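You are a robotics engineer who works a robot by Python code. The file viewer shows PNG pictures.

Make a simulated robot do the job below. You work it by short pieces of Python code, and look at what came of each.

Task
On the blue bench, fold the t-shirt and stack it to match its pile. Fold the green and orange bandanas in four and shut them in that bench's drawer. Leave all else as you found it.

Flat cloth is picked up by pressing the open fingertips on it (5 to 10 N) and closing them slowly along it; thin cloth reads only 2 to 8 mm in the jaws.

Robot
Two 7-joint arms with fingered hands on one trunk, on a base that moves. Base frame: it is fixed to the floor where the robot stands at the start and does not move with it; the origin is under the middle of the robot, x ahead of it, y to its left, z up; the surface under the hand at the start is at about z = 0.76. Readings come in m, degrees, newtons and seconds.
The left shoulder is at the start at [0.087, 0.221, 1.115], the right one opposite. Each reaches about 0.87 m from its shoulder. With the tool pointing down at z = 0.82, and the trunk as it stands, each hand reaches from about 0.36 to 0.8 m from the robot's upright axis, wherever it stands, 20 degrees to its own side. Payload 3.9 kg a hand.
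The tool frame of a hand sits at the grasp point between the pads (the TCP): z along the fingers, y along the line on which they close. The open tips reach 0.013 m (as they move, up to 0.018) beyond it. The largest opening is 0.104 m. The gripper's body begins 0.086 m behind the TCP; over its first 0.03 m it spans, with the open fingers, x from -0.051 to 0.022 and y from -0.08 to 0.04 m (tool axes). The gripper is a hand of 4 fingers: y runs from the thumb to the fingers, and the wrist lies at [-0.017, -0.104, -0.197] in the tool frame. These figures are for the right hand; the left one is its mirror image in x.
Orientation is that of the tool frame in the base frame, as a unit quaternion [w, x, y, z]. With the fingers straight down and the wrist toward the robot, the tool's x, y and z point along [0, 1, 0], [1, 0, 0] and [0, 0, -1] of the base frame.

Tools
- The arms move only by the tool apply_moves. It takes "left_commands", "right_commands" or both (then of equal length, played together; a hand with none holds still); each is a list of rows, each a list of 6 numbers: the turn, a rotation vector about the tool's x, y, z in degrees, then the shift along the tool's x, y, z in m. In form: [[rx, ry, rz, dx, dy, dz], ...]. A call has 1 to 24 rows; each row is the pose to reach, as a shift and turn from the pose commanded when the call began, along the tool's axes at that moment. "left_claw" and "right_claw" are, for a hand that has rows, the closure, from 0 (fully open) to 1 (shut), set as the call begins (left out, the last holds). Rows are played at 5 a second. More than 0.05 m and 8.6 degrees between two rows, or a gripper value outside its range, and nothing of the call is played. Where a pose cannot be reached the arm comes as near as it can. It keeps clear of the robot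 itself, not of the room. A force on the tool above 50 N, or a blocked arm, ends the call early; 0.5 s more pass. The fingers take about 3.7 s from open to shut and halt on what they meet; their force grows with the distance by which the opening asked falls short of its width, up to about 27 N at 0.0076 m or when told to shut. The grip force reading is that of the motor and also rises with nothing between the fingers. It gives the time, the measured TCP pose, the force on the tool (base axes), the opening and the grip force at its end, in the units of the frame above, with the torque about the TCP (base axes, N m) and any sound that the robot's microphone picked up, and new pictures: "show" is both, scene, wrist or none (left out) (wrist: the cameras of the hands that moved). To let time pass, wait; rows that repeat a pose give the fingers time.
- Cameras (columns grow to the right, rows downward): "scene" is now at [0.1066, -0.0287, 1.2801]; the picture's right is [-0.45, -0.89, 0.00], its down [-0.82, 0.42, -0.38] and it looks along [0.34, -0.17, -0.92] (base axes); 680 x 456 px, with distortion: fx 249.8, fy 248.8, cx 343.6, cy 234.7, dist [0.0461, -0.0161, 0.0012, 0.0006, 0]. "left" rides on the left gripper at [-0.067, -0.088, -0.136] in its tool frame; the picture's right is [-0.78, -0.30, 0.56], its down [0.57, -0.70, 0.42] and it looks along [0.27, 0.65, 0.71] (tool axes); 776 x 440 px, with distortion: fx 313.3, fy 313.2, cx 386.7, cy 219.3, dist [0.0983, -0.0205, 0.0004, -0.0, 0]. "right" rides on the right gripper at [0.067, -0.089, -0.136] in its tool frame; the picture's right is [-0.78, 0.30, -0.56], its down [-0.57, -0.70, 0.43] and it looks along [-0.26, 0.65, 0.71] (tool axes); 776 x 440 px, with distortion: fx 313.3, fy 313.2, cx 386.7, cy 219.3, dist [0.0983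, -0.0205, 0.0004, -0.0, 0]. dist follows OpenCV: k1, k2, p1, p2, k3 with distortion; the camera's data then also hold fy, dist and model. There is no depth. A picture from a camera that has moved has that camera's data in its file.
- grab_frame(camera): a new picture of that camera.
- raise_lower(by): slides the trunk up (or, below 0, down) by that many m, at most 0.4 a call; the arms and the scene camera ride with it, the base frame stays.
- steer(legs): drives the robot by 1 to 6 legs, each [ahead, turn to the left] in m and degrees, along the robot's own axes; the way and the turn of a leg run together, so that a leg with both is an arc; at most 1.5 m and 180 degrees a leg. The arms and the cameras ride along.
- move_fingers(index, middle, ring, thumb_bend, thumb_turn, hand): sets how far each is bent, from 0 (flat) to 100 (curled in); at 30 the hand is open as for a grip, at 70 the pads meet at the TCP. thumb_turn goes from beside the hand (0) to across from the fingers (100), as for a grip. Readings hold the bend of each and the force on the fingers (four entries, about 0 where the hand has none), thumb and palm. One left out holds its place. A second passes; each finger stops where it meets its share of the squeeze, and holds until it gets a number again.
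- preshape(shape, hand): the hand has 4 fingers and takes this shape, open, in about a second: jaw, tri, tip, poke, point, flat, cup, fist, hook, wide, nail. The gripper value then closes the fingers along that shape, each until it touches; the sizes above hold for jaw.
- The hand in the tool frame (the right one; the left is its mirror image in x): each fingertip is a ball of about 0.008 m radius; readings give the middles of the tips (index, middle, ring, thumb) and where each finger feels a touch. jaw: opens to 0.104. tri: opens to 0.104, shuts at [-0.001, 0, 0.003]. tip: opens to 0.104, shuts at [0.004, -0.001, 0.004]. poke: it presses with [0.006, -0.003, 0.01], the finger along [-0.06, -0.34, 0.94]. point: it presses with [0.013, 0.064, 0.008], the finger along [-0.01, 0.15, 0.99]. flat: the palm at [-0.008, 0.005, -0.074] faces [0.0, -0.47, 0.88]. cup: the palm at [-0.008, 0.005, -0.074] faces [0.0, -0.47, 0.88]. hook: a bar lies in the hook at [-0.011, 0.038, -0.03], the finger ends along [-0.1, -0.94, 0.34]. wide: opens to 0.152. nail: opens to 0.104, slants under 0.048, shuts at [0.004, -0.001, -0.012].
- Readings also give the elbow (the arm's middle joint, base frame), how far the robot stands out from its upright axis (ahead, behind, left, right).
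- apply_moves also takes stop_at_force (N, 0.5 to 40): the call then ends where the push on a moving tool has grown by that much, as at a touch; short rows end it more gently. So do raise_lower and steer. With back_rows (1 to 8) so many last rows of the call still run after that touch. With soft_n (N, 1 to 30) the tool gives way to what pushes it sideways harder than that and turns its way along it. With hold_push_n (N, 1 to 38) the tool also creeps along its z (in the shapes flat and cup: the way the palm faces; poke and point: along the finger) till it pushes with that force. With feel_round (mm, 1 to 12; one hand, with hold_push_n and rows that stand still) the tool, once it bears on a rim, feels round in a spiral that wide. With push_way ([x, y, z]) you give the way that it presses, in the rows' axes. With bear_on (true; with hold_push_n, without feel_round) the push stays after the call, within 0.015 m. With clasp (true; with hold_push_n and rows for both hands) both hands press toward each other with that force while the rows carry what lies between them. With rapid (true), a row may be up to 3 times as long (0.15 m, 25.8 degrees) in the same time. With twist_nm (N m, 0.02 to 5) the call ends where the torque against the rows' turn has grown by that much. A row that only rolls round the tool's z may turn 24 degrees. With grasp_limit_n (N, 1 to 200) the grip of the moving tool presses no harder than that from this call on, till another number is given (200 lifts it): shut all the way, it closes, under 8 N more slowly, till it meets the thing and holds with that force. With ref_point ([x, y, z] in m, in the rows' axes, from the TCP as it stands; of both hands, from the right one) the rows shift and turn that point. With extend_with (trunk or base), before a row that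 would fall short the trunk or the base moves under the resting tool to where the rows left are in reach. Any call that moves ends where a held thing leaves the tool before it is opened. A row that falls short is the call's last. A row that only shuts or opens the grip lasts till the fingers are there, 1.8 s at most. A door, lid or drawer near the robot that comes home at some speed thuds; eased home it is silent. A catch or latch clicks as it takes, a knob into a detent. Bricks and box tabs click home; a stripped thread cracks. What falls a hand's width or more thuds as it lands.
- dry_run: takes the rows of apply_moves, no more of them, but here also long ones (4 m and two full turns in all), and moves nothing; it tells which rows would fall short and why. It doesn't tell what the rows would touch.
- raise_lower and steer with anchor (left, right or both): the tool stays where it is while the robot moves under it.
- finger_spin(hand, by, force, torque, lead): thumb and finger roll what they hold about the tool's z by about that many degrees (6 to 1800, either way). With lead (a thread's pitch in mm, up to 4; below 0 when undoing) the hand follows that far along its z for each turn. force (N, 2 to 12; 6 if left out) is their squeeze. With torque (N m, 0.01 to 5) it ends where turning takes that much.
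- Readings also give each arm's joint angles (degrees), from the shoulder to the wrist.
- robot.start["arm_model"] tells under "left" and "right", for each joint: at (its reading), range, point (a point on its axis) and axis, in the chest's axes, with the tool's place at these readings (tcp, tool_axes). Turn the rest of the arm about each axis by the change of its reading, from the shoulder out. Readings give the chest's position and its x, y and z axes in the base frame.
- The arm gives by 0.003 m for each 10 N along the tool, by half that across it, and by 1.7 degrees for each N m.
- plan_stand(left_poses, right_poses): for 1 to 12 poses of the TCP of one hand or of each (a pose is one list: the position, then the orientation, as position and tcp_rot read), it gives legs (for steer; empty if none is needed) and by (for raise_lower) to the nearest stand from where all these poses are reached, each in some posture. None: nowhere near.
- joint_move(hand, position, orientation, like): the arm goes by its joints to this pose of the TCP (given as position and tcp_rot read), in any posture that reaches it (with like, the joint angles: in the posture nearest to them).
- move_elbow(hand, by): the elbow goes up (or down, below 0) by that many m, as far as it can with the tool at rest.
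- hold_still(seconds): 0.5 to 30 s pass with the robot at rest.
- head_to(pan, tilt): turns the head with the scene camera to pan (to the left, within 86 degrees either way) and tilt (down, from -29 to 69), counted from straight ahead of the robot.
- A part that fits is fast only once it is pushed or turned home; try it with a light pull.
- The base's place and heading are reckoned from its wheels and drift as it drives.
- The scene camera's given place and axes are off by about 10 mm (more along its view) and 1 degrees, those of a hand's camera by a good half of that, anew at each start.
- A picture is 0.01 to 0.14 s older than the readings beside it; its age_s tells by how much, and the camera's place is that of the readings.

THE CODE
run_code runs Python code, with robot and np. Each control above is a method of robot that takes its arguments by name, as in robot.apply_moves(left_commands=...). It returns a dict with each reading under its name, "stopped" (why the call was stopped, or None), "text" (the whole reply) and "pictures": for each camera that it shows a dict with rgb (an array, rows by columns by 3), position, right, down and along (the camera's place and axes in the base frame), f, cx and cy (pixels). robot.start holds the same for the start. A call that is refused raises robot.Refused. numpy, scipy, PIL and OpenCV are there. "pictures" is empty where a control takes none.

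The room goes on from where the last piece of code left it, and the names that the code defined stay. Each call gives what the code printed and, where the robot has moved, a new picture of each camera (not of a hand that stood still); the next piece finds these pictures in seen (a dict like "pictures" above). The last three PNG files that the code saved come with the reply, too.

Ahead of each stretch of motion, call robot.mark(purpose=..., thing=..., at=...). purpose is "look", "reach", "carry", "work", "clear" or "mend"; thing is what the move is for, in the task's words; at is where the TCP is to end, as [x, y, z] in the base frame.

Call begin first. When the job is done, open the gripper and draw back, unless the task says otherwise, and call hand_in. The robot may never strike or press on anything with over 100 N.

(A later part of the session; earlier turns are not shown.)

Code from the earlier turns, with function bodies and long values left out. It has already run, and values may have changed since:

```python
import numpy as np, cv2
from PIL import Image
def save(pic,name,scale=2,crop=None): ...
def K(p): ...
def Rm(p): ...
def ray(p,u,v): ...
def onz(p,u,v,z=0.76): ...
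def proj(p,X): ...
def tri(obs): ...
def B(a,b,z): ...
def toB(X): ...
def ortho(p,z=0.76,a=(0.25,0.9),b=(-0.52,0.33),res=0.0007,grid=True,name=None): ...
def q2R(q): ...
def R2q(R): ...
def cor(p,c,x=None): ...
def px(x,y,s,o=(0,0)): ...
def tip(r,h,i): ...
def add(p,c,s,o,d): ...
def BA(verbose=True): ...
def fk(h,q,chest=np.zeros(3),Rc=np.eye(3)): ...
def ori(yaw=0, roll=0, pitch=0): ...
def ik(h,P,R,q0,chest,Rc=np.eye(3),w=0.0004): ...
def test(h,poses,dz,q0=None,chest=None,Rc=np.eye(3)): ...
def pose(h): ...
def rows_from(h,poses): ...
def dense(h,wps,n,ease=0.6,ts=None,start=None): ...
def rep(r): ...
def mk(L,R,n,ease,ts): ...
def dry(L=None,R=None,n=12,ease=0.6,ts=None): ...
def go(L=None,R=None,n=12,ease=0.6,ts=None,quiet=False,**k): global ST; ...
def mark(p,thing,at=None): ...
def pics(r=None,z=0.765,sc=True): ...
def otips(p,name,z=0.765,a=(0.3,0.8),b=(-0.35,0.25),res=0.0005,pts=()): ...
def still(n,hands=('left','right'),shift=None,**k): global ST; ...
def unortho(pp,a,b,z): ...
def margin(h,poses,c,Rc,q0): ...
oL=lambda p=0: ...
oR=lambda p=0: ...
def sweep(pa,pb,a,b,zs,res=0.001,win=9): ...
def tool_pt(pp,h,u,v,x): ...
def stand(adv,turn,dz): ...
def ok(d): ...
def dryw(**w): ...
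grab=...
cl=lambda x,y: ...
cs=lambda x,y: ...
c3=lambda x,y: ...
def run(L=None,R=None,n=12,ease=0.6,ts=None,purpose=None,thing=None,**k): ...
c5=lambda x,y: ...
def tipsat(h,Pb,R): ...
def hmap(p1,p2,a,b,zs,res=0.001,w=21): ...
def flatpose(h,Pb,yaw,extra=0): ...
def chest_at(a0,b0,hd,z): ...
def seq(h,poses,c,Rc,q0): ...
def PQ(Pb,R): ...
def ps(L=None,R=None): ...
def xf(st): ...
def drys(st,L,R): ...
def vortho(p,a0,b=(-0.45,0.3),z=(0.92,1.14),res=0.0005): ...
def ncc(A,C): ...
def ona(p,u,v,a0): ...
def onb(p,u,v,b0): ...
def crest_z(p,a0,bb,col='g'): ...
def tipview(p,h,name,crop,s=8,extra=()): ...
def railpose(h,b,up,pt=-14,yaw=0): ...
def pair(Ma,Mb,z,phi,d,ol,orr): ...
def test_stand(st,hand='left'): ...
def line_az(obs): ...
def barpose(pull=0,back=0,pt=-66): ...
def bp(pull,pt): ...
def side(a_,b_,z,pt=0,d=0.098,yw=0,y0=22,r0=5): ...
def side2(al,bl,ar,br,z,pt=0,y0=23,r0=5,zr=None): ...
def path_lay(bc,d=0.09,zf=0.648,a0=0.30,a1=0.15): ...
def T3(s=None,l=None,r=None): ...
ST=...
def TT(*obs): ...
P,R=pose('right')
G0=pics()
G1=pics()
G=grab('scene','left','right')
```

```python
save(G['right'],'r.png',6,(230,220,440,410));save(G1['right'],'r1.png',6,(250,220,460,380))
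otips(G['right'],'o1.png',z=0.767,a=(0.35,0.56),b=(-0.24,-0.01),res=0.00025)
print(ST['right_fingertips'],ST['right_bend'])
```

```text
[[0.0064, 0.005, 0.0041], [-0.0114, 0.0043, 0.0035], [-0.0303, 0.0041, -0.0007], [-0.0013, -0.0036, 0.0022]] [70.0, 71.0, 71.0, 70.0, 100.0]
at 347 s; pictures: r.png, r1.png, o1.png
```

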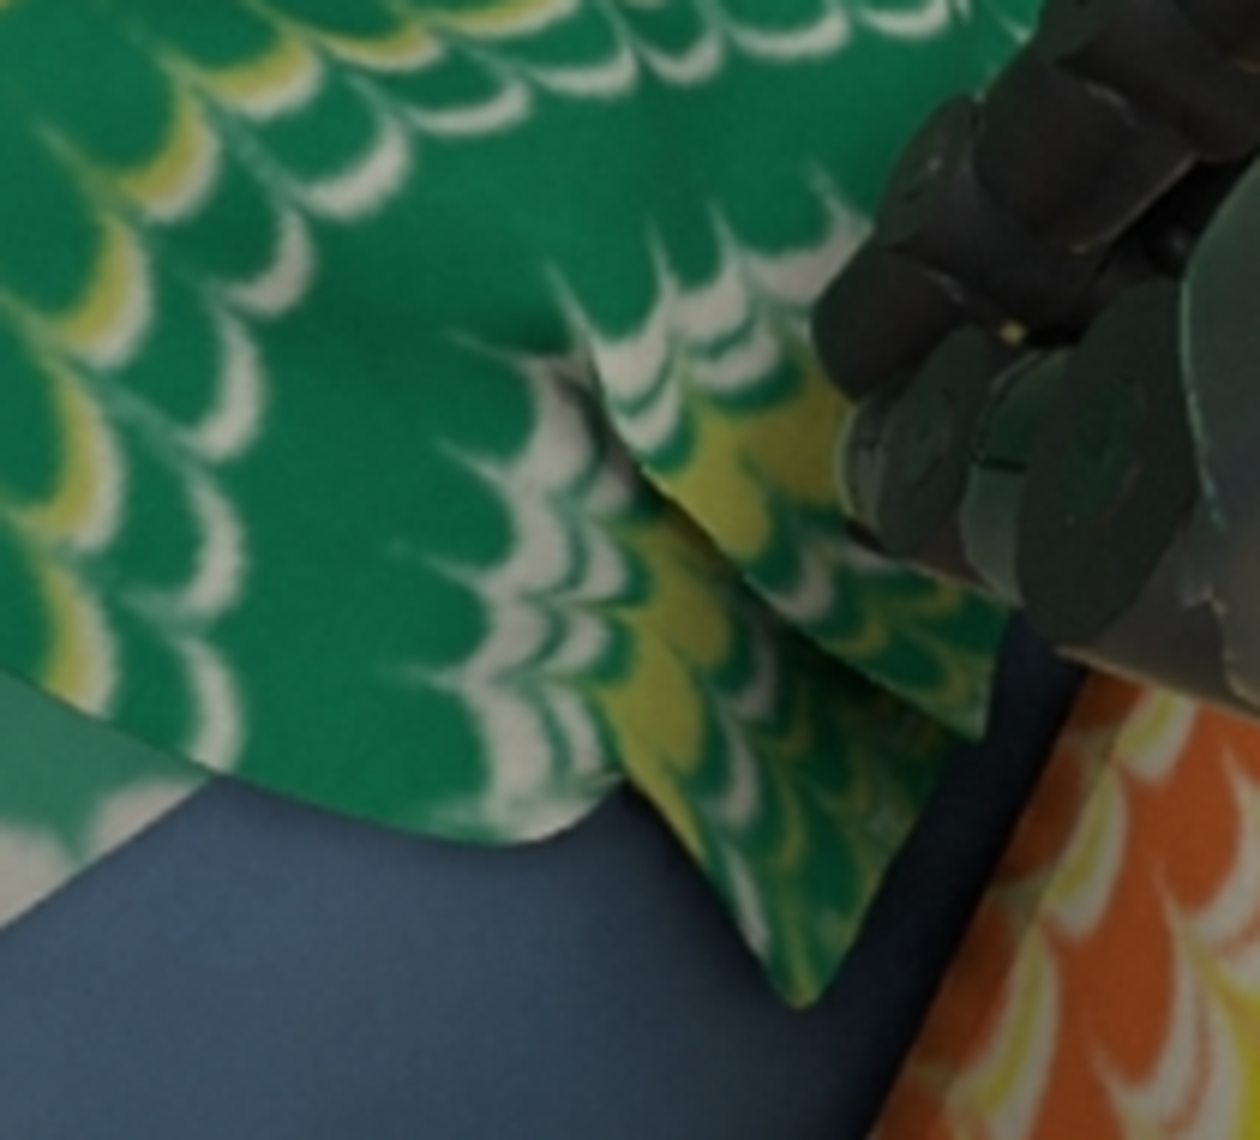

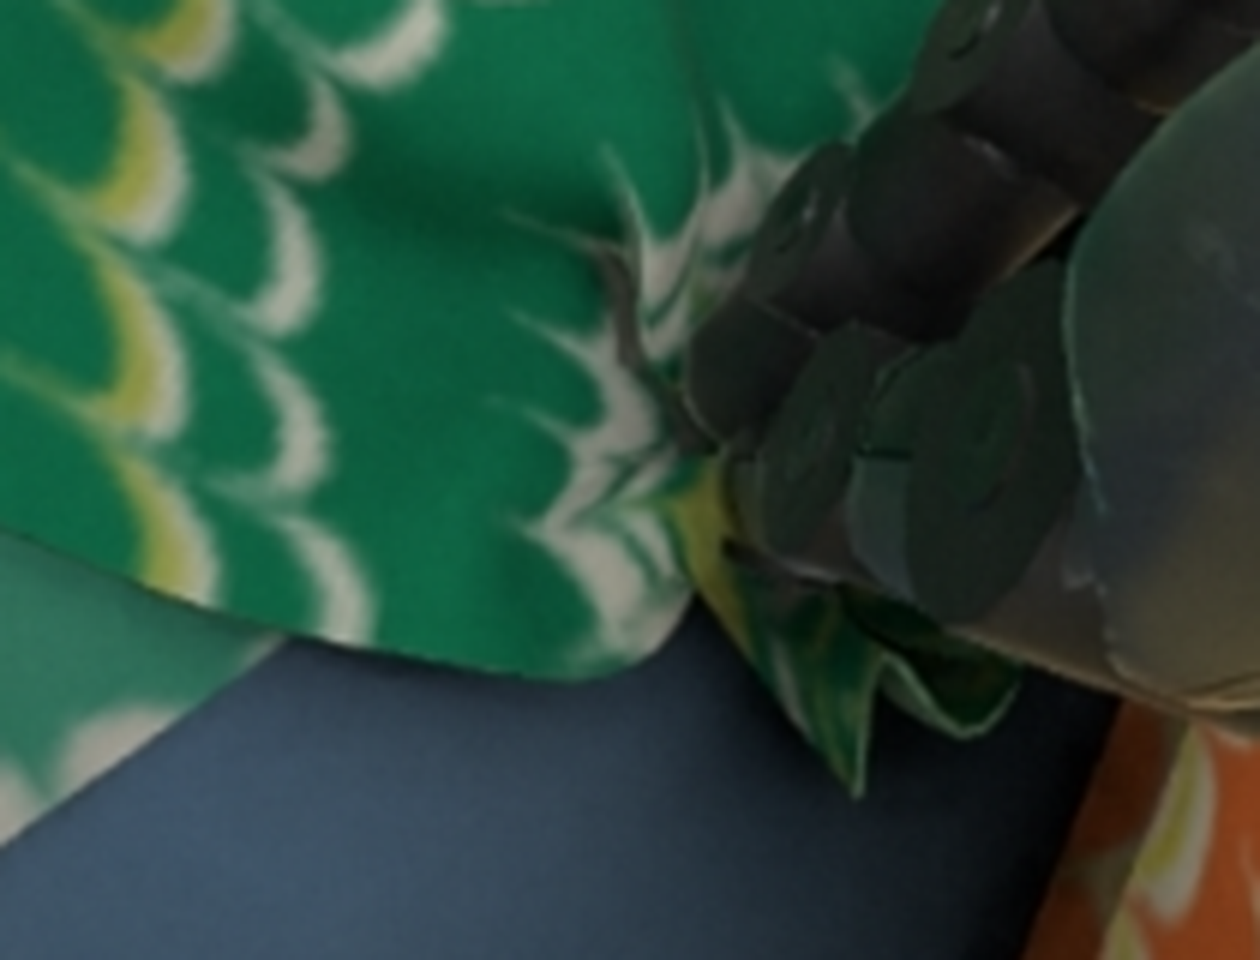

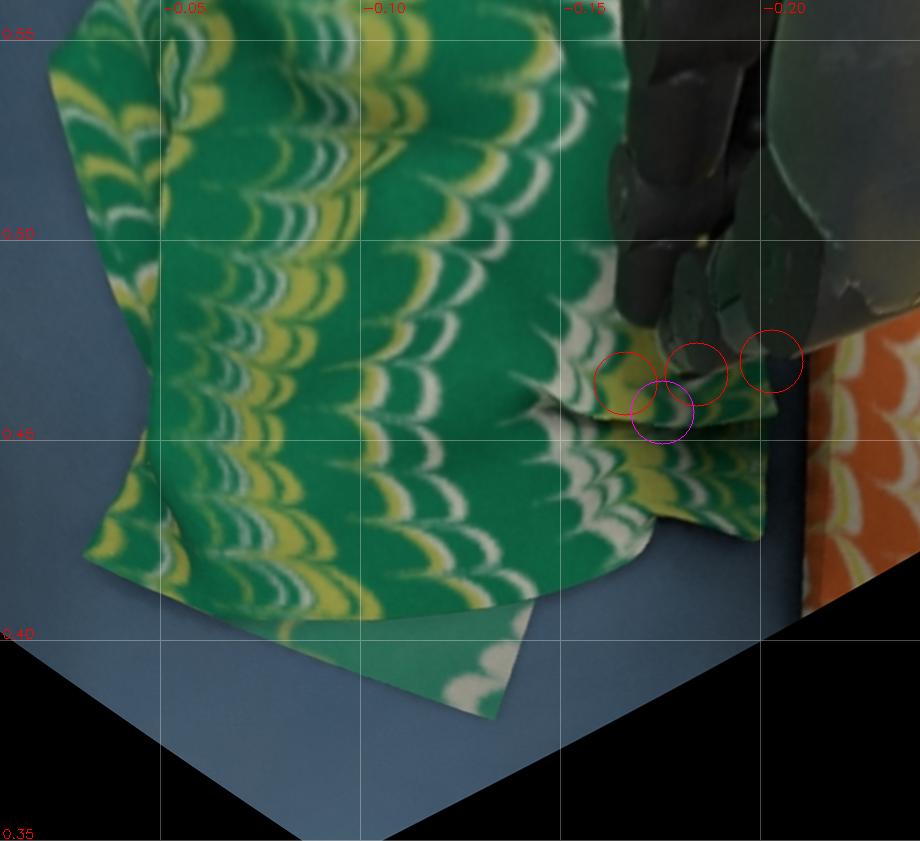

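```python
P,R=pose('right')
Rw=[(P,R)]*4+dense('right',[(B(0.465,-0.1755,0.784),ori(14,5,0))],5)
mark('mend','green bandana',B(0.465,-0.1755,0.775))
ST=robot.apply_moves(right_commands=rows_from('right',Rw),right_claw=0.55);rep(ST)
still(5,hands=('right',),shift={'right':B(0,0,-0.006)},_m=2,hold_push_n=6,show='wrist')
G0=pics()
still(9,hands=('right',),hold_push_n=6,right_claw=1,show='wrist')
G1=pics()
print(ST['right_fingertips'],ST['right_bend'])
Image.fromarray(np.hstack([cv2.resize(g['right']['rgb'][200:400,250:470],None,fx=3.5,fy=3.5,interpolation=cv2.INTER_CUBIC) for g in (G0,G1)])).save('r.png')
G=grab('left');save(G['left'],'l.png',4,(600,100,776,300))
```

```text
stopped: None t 349.9
  left P [ 0.5502 -0.0055  0.9049] z [-0.01 -0.09 -1.  ] y [ 0.92 -0.39  0.03] F [ 0.3  0.1 -0.3] gap 0.0342 grip 0.1 ff [0.1, 0.1, 0.0, 0.0, 0.1, 0.1] 
      q [50.0, 50.8, -57.4, 98.7, 41.1, -58.5, 55.6] elb [0.26 0.36 1.09]
  right P [ 0.4646 -0.1755  0.7841] z [-0.01  0.09 -1.  ] y [0.97 0.24 0.02] F [ 0.3  0.3 -0.1] gap 0.0468 grip 0.2 ff [0.0, 0.0, 0.1, 0.1, 0.1, 0.0] 
      q [59.4, 46.7, -85.7, 90.0, 43.6, -31.8, 51.9] elb [ 0.08 -0.4   1.11]
  extra {"right joints allow a turn about the tool's z of": [130.0, -10.0]}
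  base [-0.1156, 0.0731, -26.8] chest [-0.1138, 0.0708, 1.1901]
stopped: None t 351.0
  left P [ 0.5496 -0.0053  0.9054] z [-0.   -0.09 -1.  ] y [ 0.92 -0.39  0.03] F [ 0.6  0.  -0.4] gap 0.0342 grip 0.1 ff [0.1, 0.0, 0.0, 0.0, 0.1, 0.0] 
      q [50.0, 50.8, -57.4, 98.7, 41.1, -58.5, 55.6] elb [0.26 0.36 1.09]
  right P [ 0.4651 -0.1746  0.7732] z [-0.01  0.09 -1.  ] y [0.97 0.24 0.01] F [-0.1 -0.3  6.2] gap 0.0473 grip 0.1 ff [0.0, 0.0, 0.1, 0.1, 0.0, 0.1] 
      q [58.5, 45.2, -85.8, 88.0, 43.0, -31.0, 51.7] elb [ 0.09 -0.39  1.1 ]
  extra {'left_mean force': [0.39, -0.02, -0.36], 'right_mean force': [-0.05, -0.38, 4.65], "right joints allow a turn about the tool's z of": [120.0, -10.0]}
  base [-0.1156, 0.0731, -26.8] chest [-0.1147, 0.0713, 1.1902]
stopped: None t 355.1
  left P [ 0.5497 -0.0054  0.9056] z [-0.   -0.09 -1.  ] y [ 0.92 -0.39  0.03] F [ 0.5  0.1 -0.4] gap 0.0342 grip 0.0 ff [0.0, 0.1, 0.0, 0.0, 0.0, 0.1] 
      q [50.0, 50.8, -57.4, 98.7, 41.1, -58.5, 55.6] elb [0.26 0.36 1.09]
  right P [ 0.4648 -0.1741  0.7732] z [-0.    0.09 -1.  ] y [0.97 0.24 0.02] F [-0.4 -0.1  5.5] gap 0.0 grip 26.7 ff [0.0, 0.0, 0.0, 0.1, 0.1, 0.0] 
      q [58.3, 45.3, -85.6, 88.1, 42.7, -31.0, 51.8] elb [ 0.08 -0.39  1.1 ]
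  extra {'left_mean force': [0.45, -0.03, -0.38], 'right_mean force': [-0.55, -0.03, 5.68], "right joints allow a turn about the tool's z of": [120.0, -10.0]}
  base [-0.1156, 0.0731, -26.8] chest [-0.1148, 0.0714, 1.1901]
[[0.0067, 0.0013, 0.0045], [-0.0111, 0.0024, 0.004], [-0.029, 0.0001, 0.0012], [-0.0009, -0.011, 0.0028]] [71.0, 71.0, 72.0, 69.0, 100.0]
at 355 s; pictures: scene, right, r.png, l.png
```

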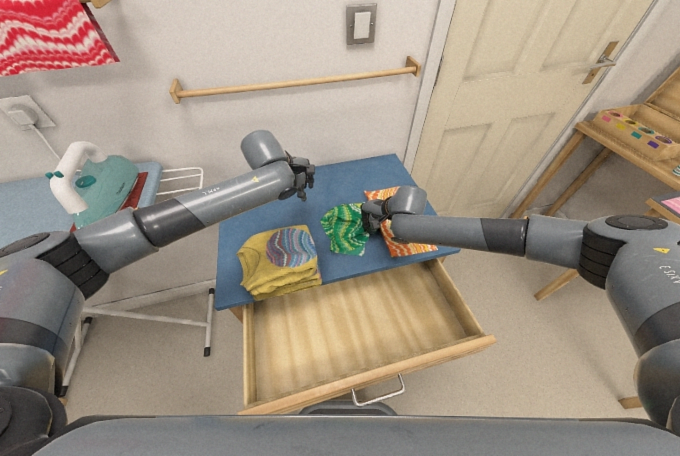

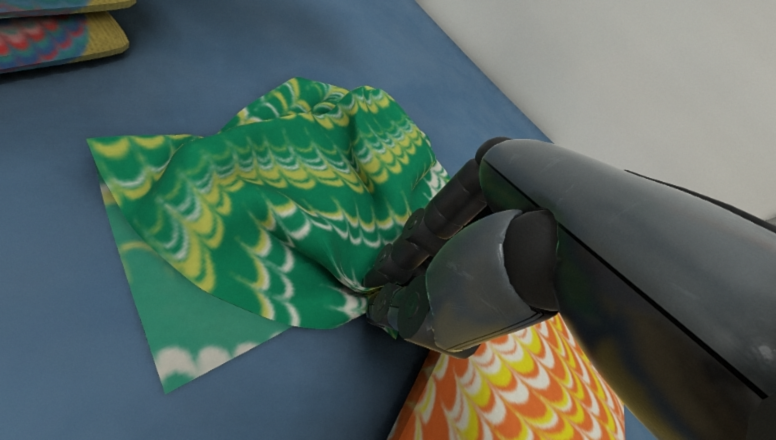

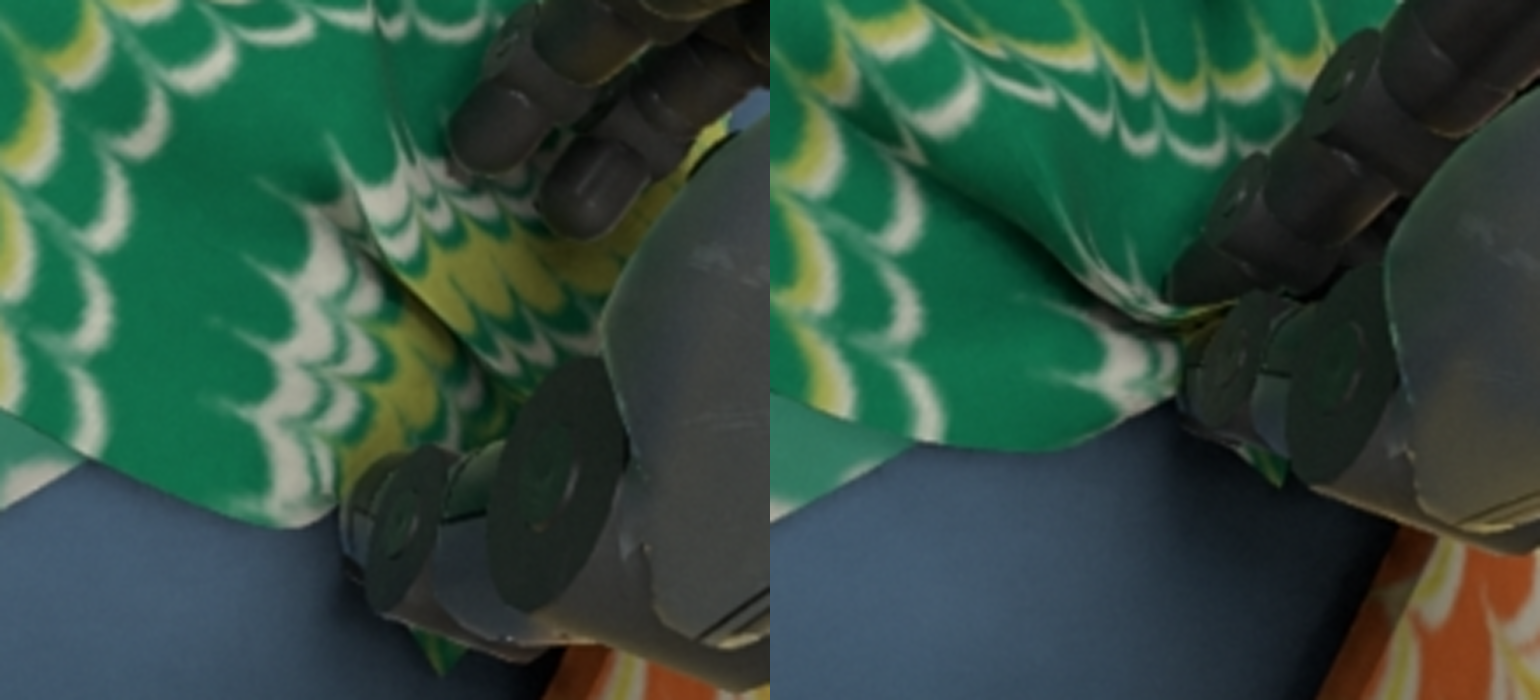

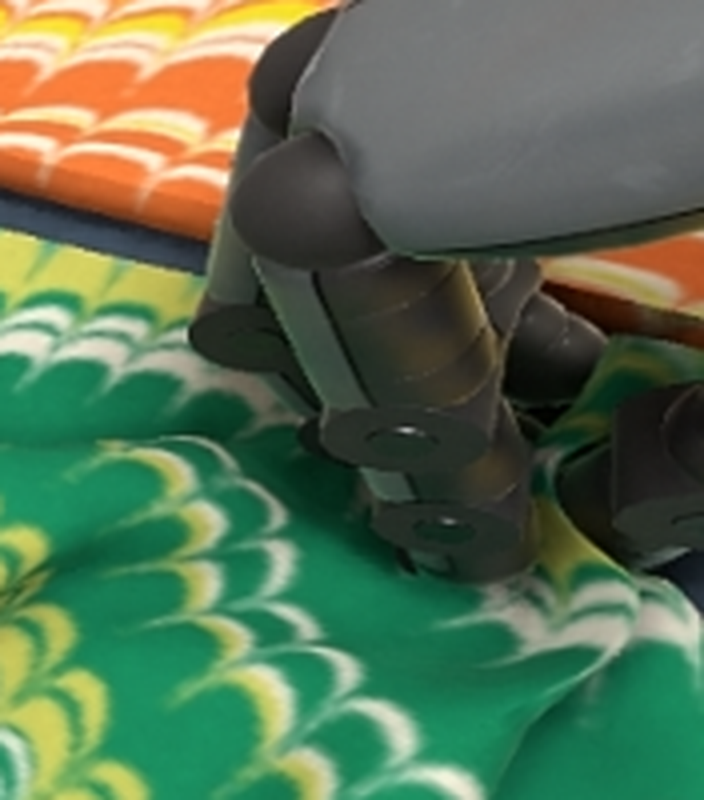

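```python
run(None,[(B(0.462,-0.174,0.80),ori(13,5,0)),(B(0.455,-0.165,0.825),ori(10,5,0))],n=7,purpose='mend',thing='green bandana',show='both')
G=grab('scene','left','right')
save(G['scene'],'s.png',6,(280,160,440,290));save(G['right'],'r.png',3,(120,80,520,420))
otips(G['right'],'o1.png',z=0.765,a=(0.33,0.60),b=(-0.26,0.02),res=0.0003)
```

```text
stopped: None t 356.9
  left P [ 0.5503 -0.0056  0.9052] z [-0.01 -0.09 -1.  ] y [ 0.92 -0.39  0.03] F [ 0.3  0.1 -0.3] gap 0.0342 grip 0.0 ff [0.0, 0.0, 0.0, 0.0, 0.0, 0.0] 
      q [50.0, 50.8, -57.4, 98.7, 41.1, -58.5, 55.6] elb [0.26 0.36 1.09]
  right P [ 0.4546 -0.1658  0.822 ] z [ 0.    0.09 -1.  ] y [0.98 0.17 0.02] F [ 0.5 -0.3  0. ] gap 0.0 grip 26.8 ff [0.0, 0.1, 0.0, 0.0, 0.0, 0.1] 
      q [59.3, 49.8, -82.0, 98.0, 40.5, -39.7, 58.2] elb [ 0.08 -0.41  1.12]
  extra {"right joints allow a turn about the tool's z of": [140.0, -20.0]}
  base [-0.1156, 0.0731, -26.8] chest [-0.114, 0.071, 1.19]
at 357 s; pictures: scene, right, s.png, r.png, o1.png
```

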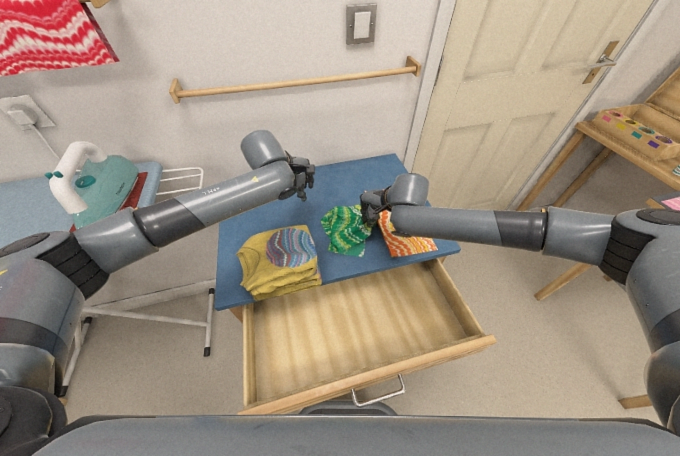

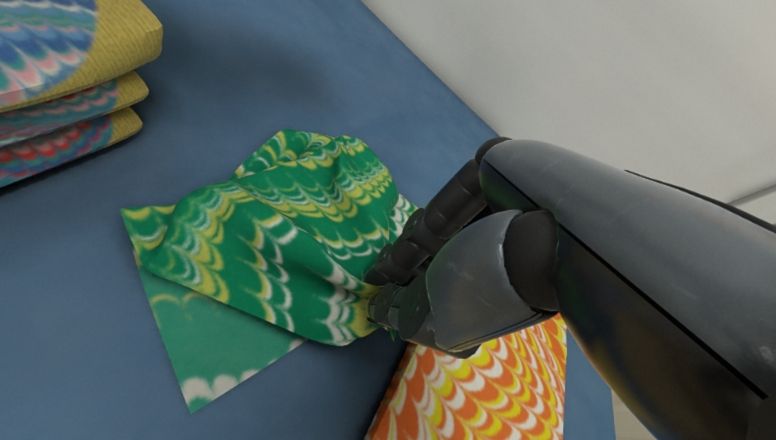

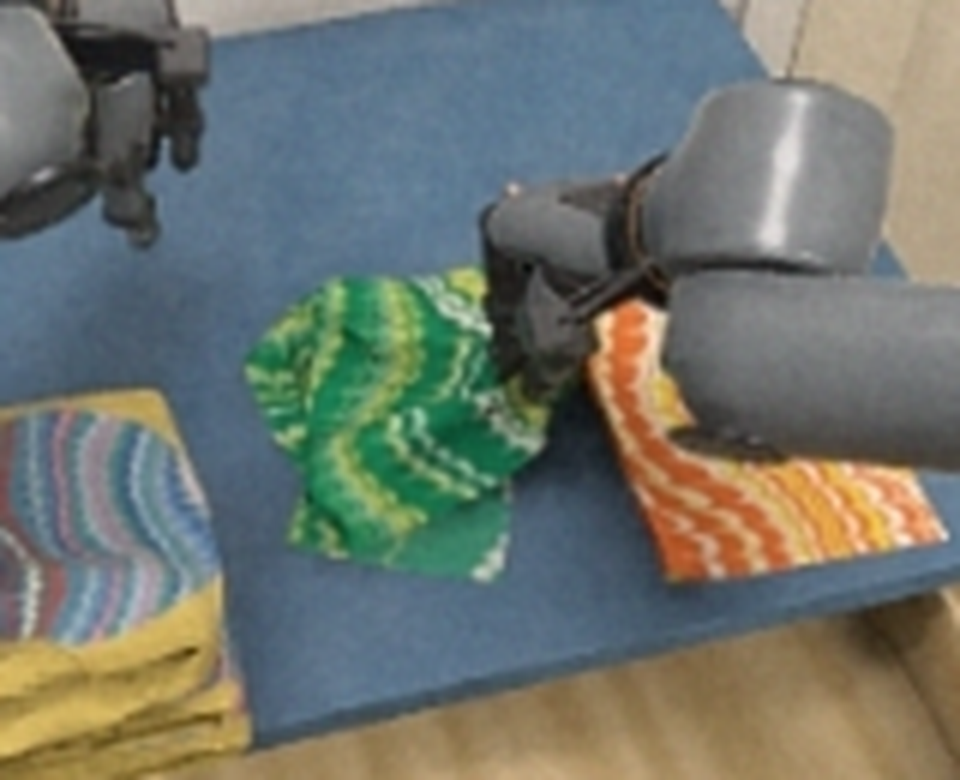

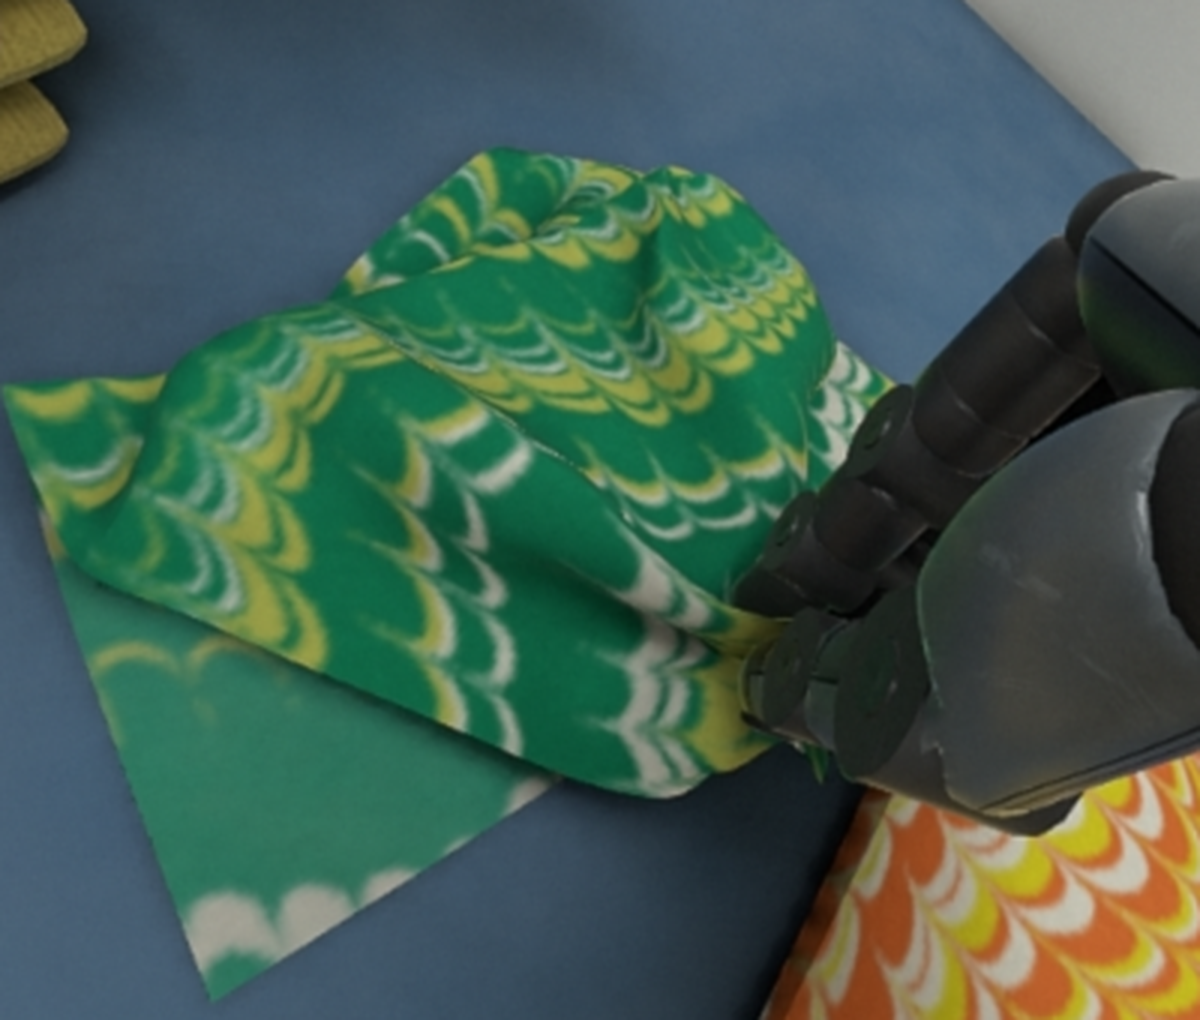

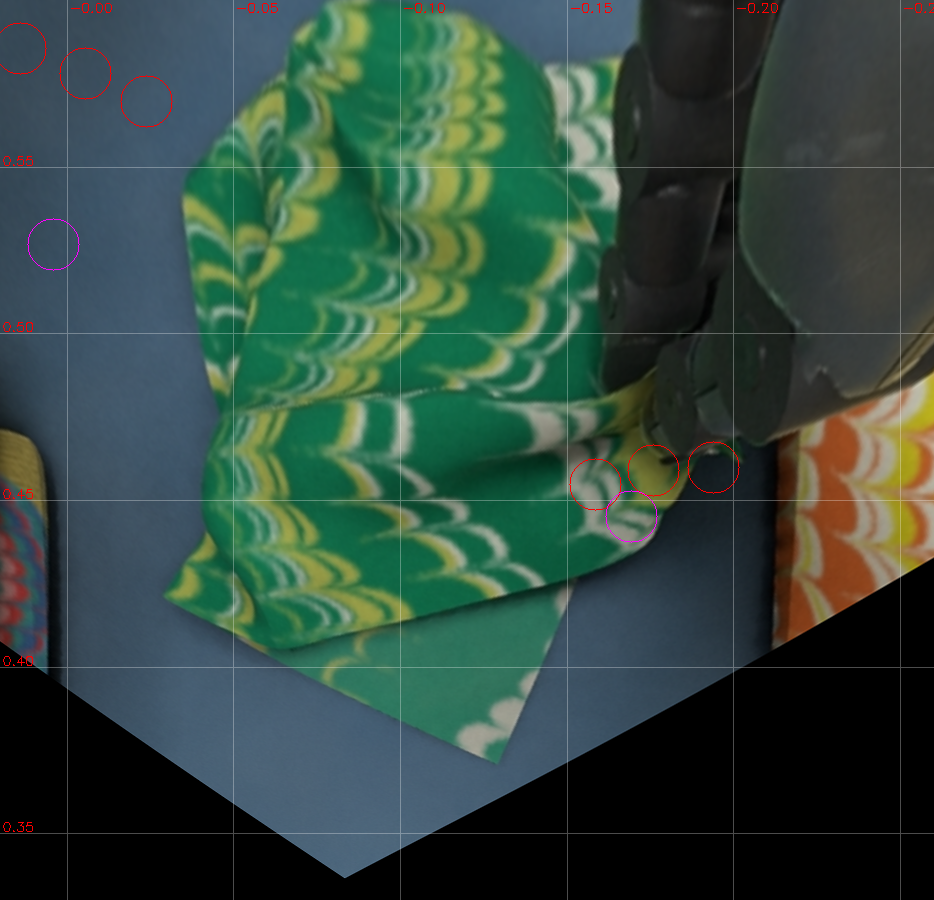

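```python
run([(B(0.51,0.008,0.912),ori(-26,-5,0)),(B(0.47,0.02,0.915),ori(-30,-5,0))],[(B(0.447,-0.142,0.818),ori(-6,5,0)),(B(0.449,-0.139,0.781),ori(-12,5,0))],n=10,purpose='mend',thing='green bandana',show='both')
G=grab('scene','left','right')
save(G['left'],'l.png',1.8);save(G['right'],'r.png',1.8)
otips(G['right'],'o1.png',z=0.765,a=(0.33,0.60),b=(-0.26,0.02),res=0.0003)
```

```text
stopped: None t 359.3
  left P [0.4694 0.0199 0.9147] z [ 0.   -0.09 -1.  ] y [ 0.87 -0.5   0.05] F [ 0.6  0.  -0.1] gap 0.0342 grip 0.0 ff [0.0, 0.1, 0.0, 0.0, 0.1, 0.0] 
      q [41.2, 62.4, -54.5, 119.1, 39.2, -58.7, 56.3] elb [0.22 0.41 1.1 ]
  right P [ 0.4491 -0.1388  0.7805] z [-0.    0.09 -1.  ] y [ 0.98 -0.21 -0.02] F [ 0.1 -0.2  0.1] gap 0.0 grip 26.8 ff [0.0, 0.1, 0.0, 0.0, 0.0, 0.0] 
      q [53.3, 39.4, -80.4, 93.8, 25.1, -56.2, 84.1] elb [ 0.09 -0.37  1.07]
  extra {"left joints allow a turn about the tool's z of": [210.0, -120.0], "right joints allow a turn about the tool's z of": [90.0, -50.0]}
  base [-0.1155, 0.0731, -26.8] chest [-0.1141, 0.0709, 1.1887]
at 359 s; pictures: scene, right, left, l.png, r.png, o1.png
```

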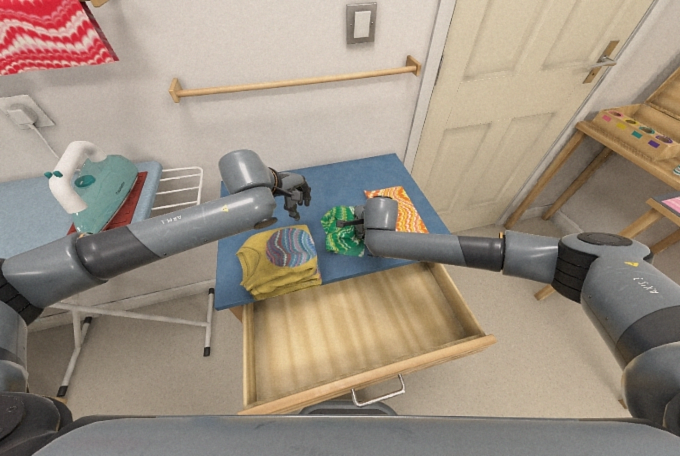

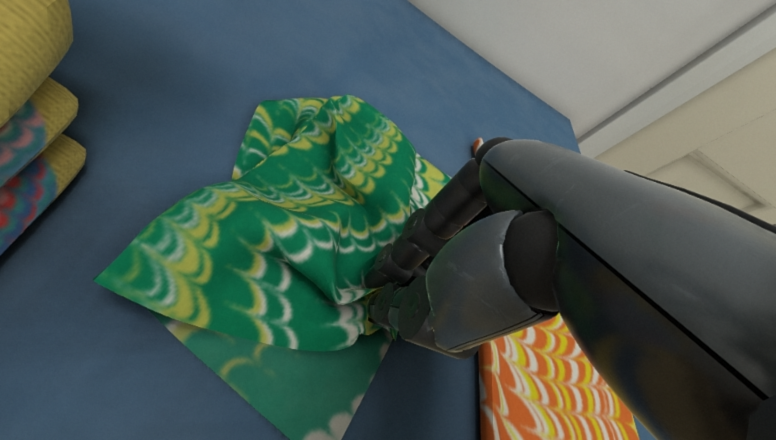

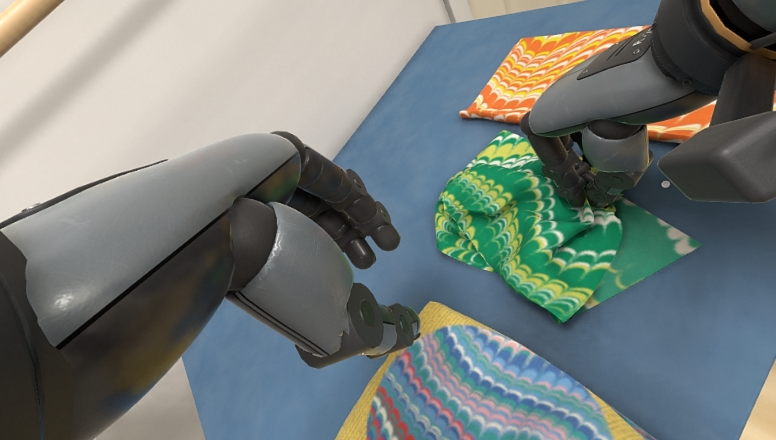

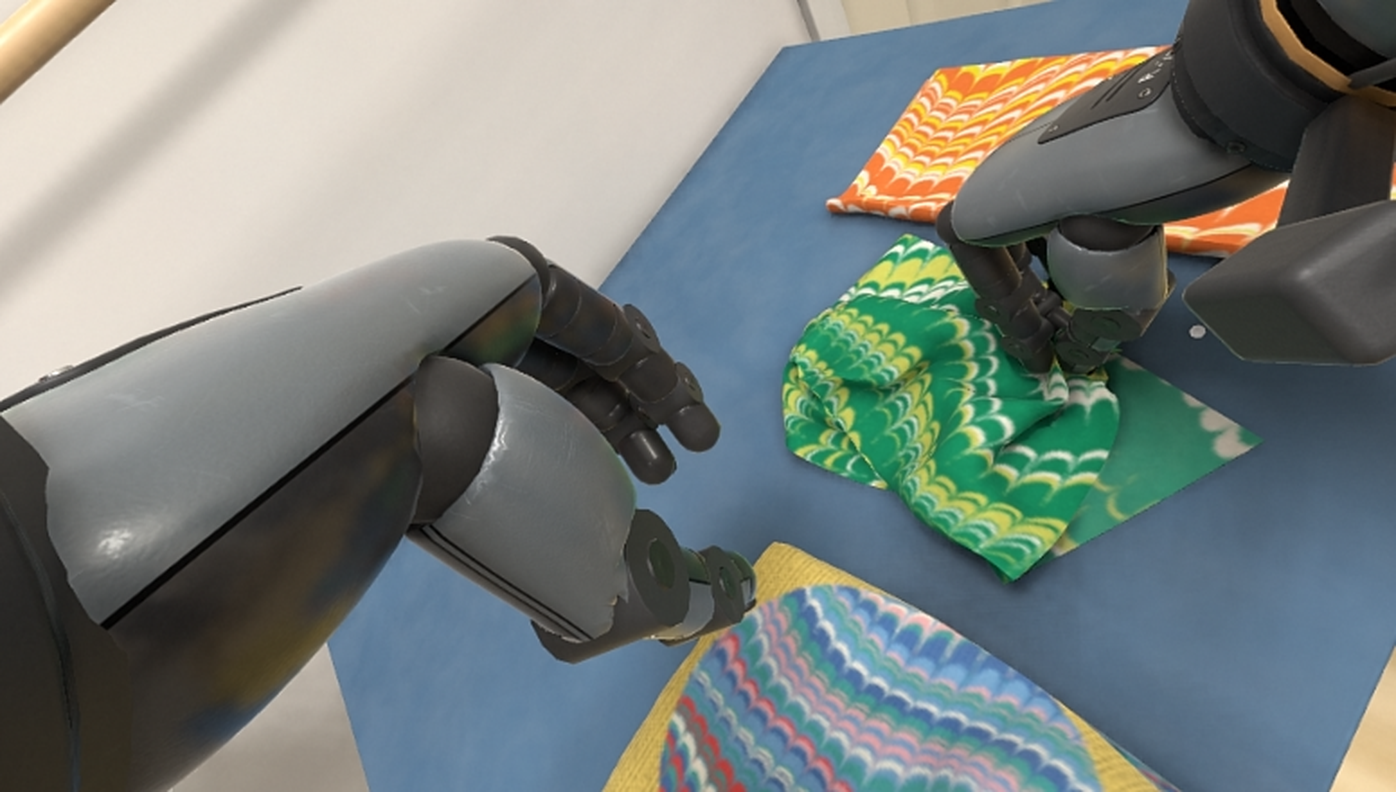

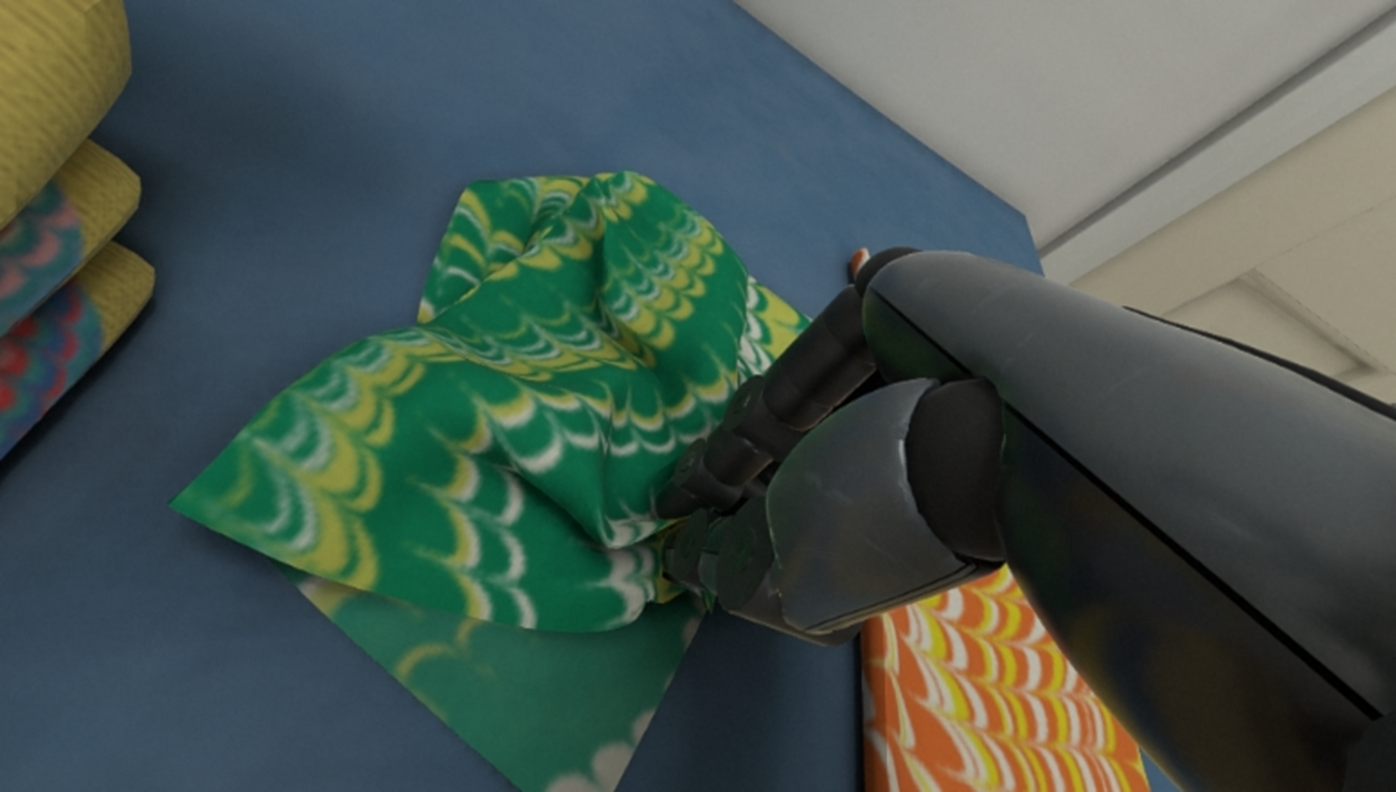

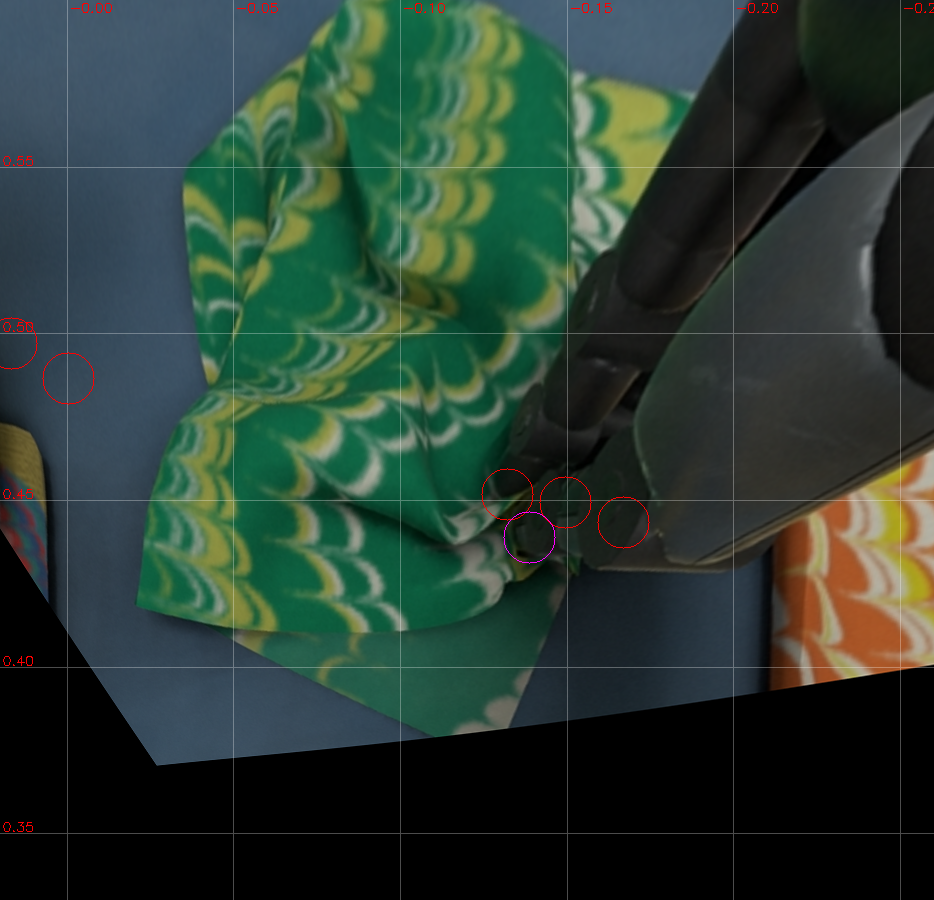

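```python
P,R=pose('right')
Rw=dense('right',[(P-R[:,1]*0.027+B(0,0,0.004),ori(-14,5,0))],10,ease=0.1)
mark('mend','green bandana',Rw[-1][0])
ST=robot.apply_moves(right_commands=rows_from('right',Rw),right_claw=0.48,show='both');rep(ST)
G=grab('scene','left','right')
save(G['left'],'l.png',4,(430,110,730,340));save(G['right'],'r.png',1.8)
otips(G['right'],'o1.png',z=0.765,a=(0.33,0.60),b=(-0.26,0.02),res=0.0003)
```

```text
stopped: None t 361.6
  left P [0.4697 0.02   0.9146] z [ 0.   -0.08 -1.  ] y [ 0.87 -0.5   0.04] F [ 0.6  0.  -0.3] gap 0.0342 grip 0.0 ff [0.0, 0.1, 0.1, 0.0, 0.1, 0.0] 
      q [41.3, 62.3, -54.5, 119.0, 39.2, -58.7, 56.3] elb [0.22 0.41 1.1 ]
  right P [ 0.4233 -0.1339  0.7853] z [ 0.    0.08 -1.  ] y [ 0.97 -0.24 -0.02] F [ 0.3 -0.4  0.2] gap 0.0543 grip 0.0 ff [0.1, 0.0, 0.0, 0.0, 0.0, 0.1] 
      q [51.9, 41.5, -80.8, 100.0, 22.0, -61.0, 88.5] elb [ 0.08 -0.38  1.06]
  extra {"right joints allow a turn about the tool's z of": [90.0, -50.0]}
  base [-0.1155, 0.0731, -26.8] chest [-0.1141, 0.0709, 1.189]
at 362 s; pictures: scene, right, l.png, r.png, o1.png
```

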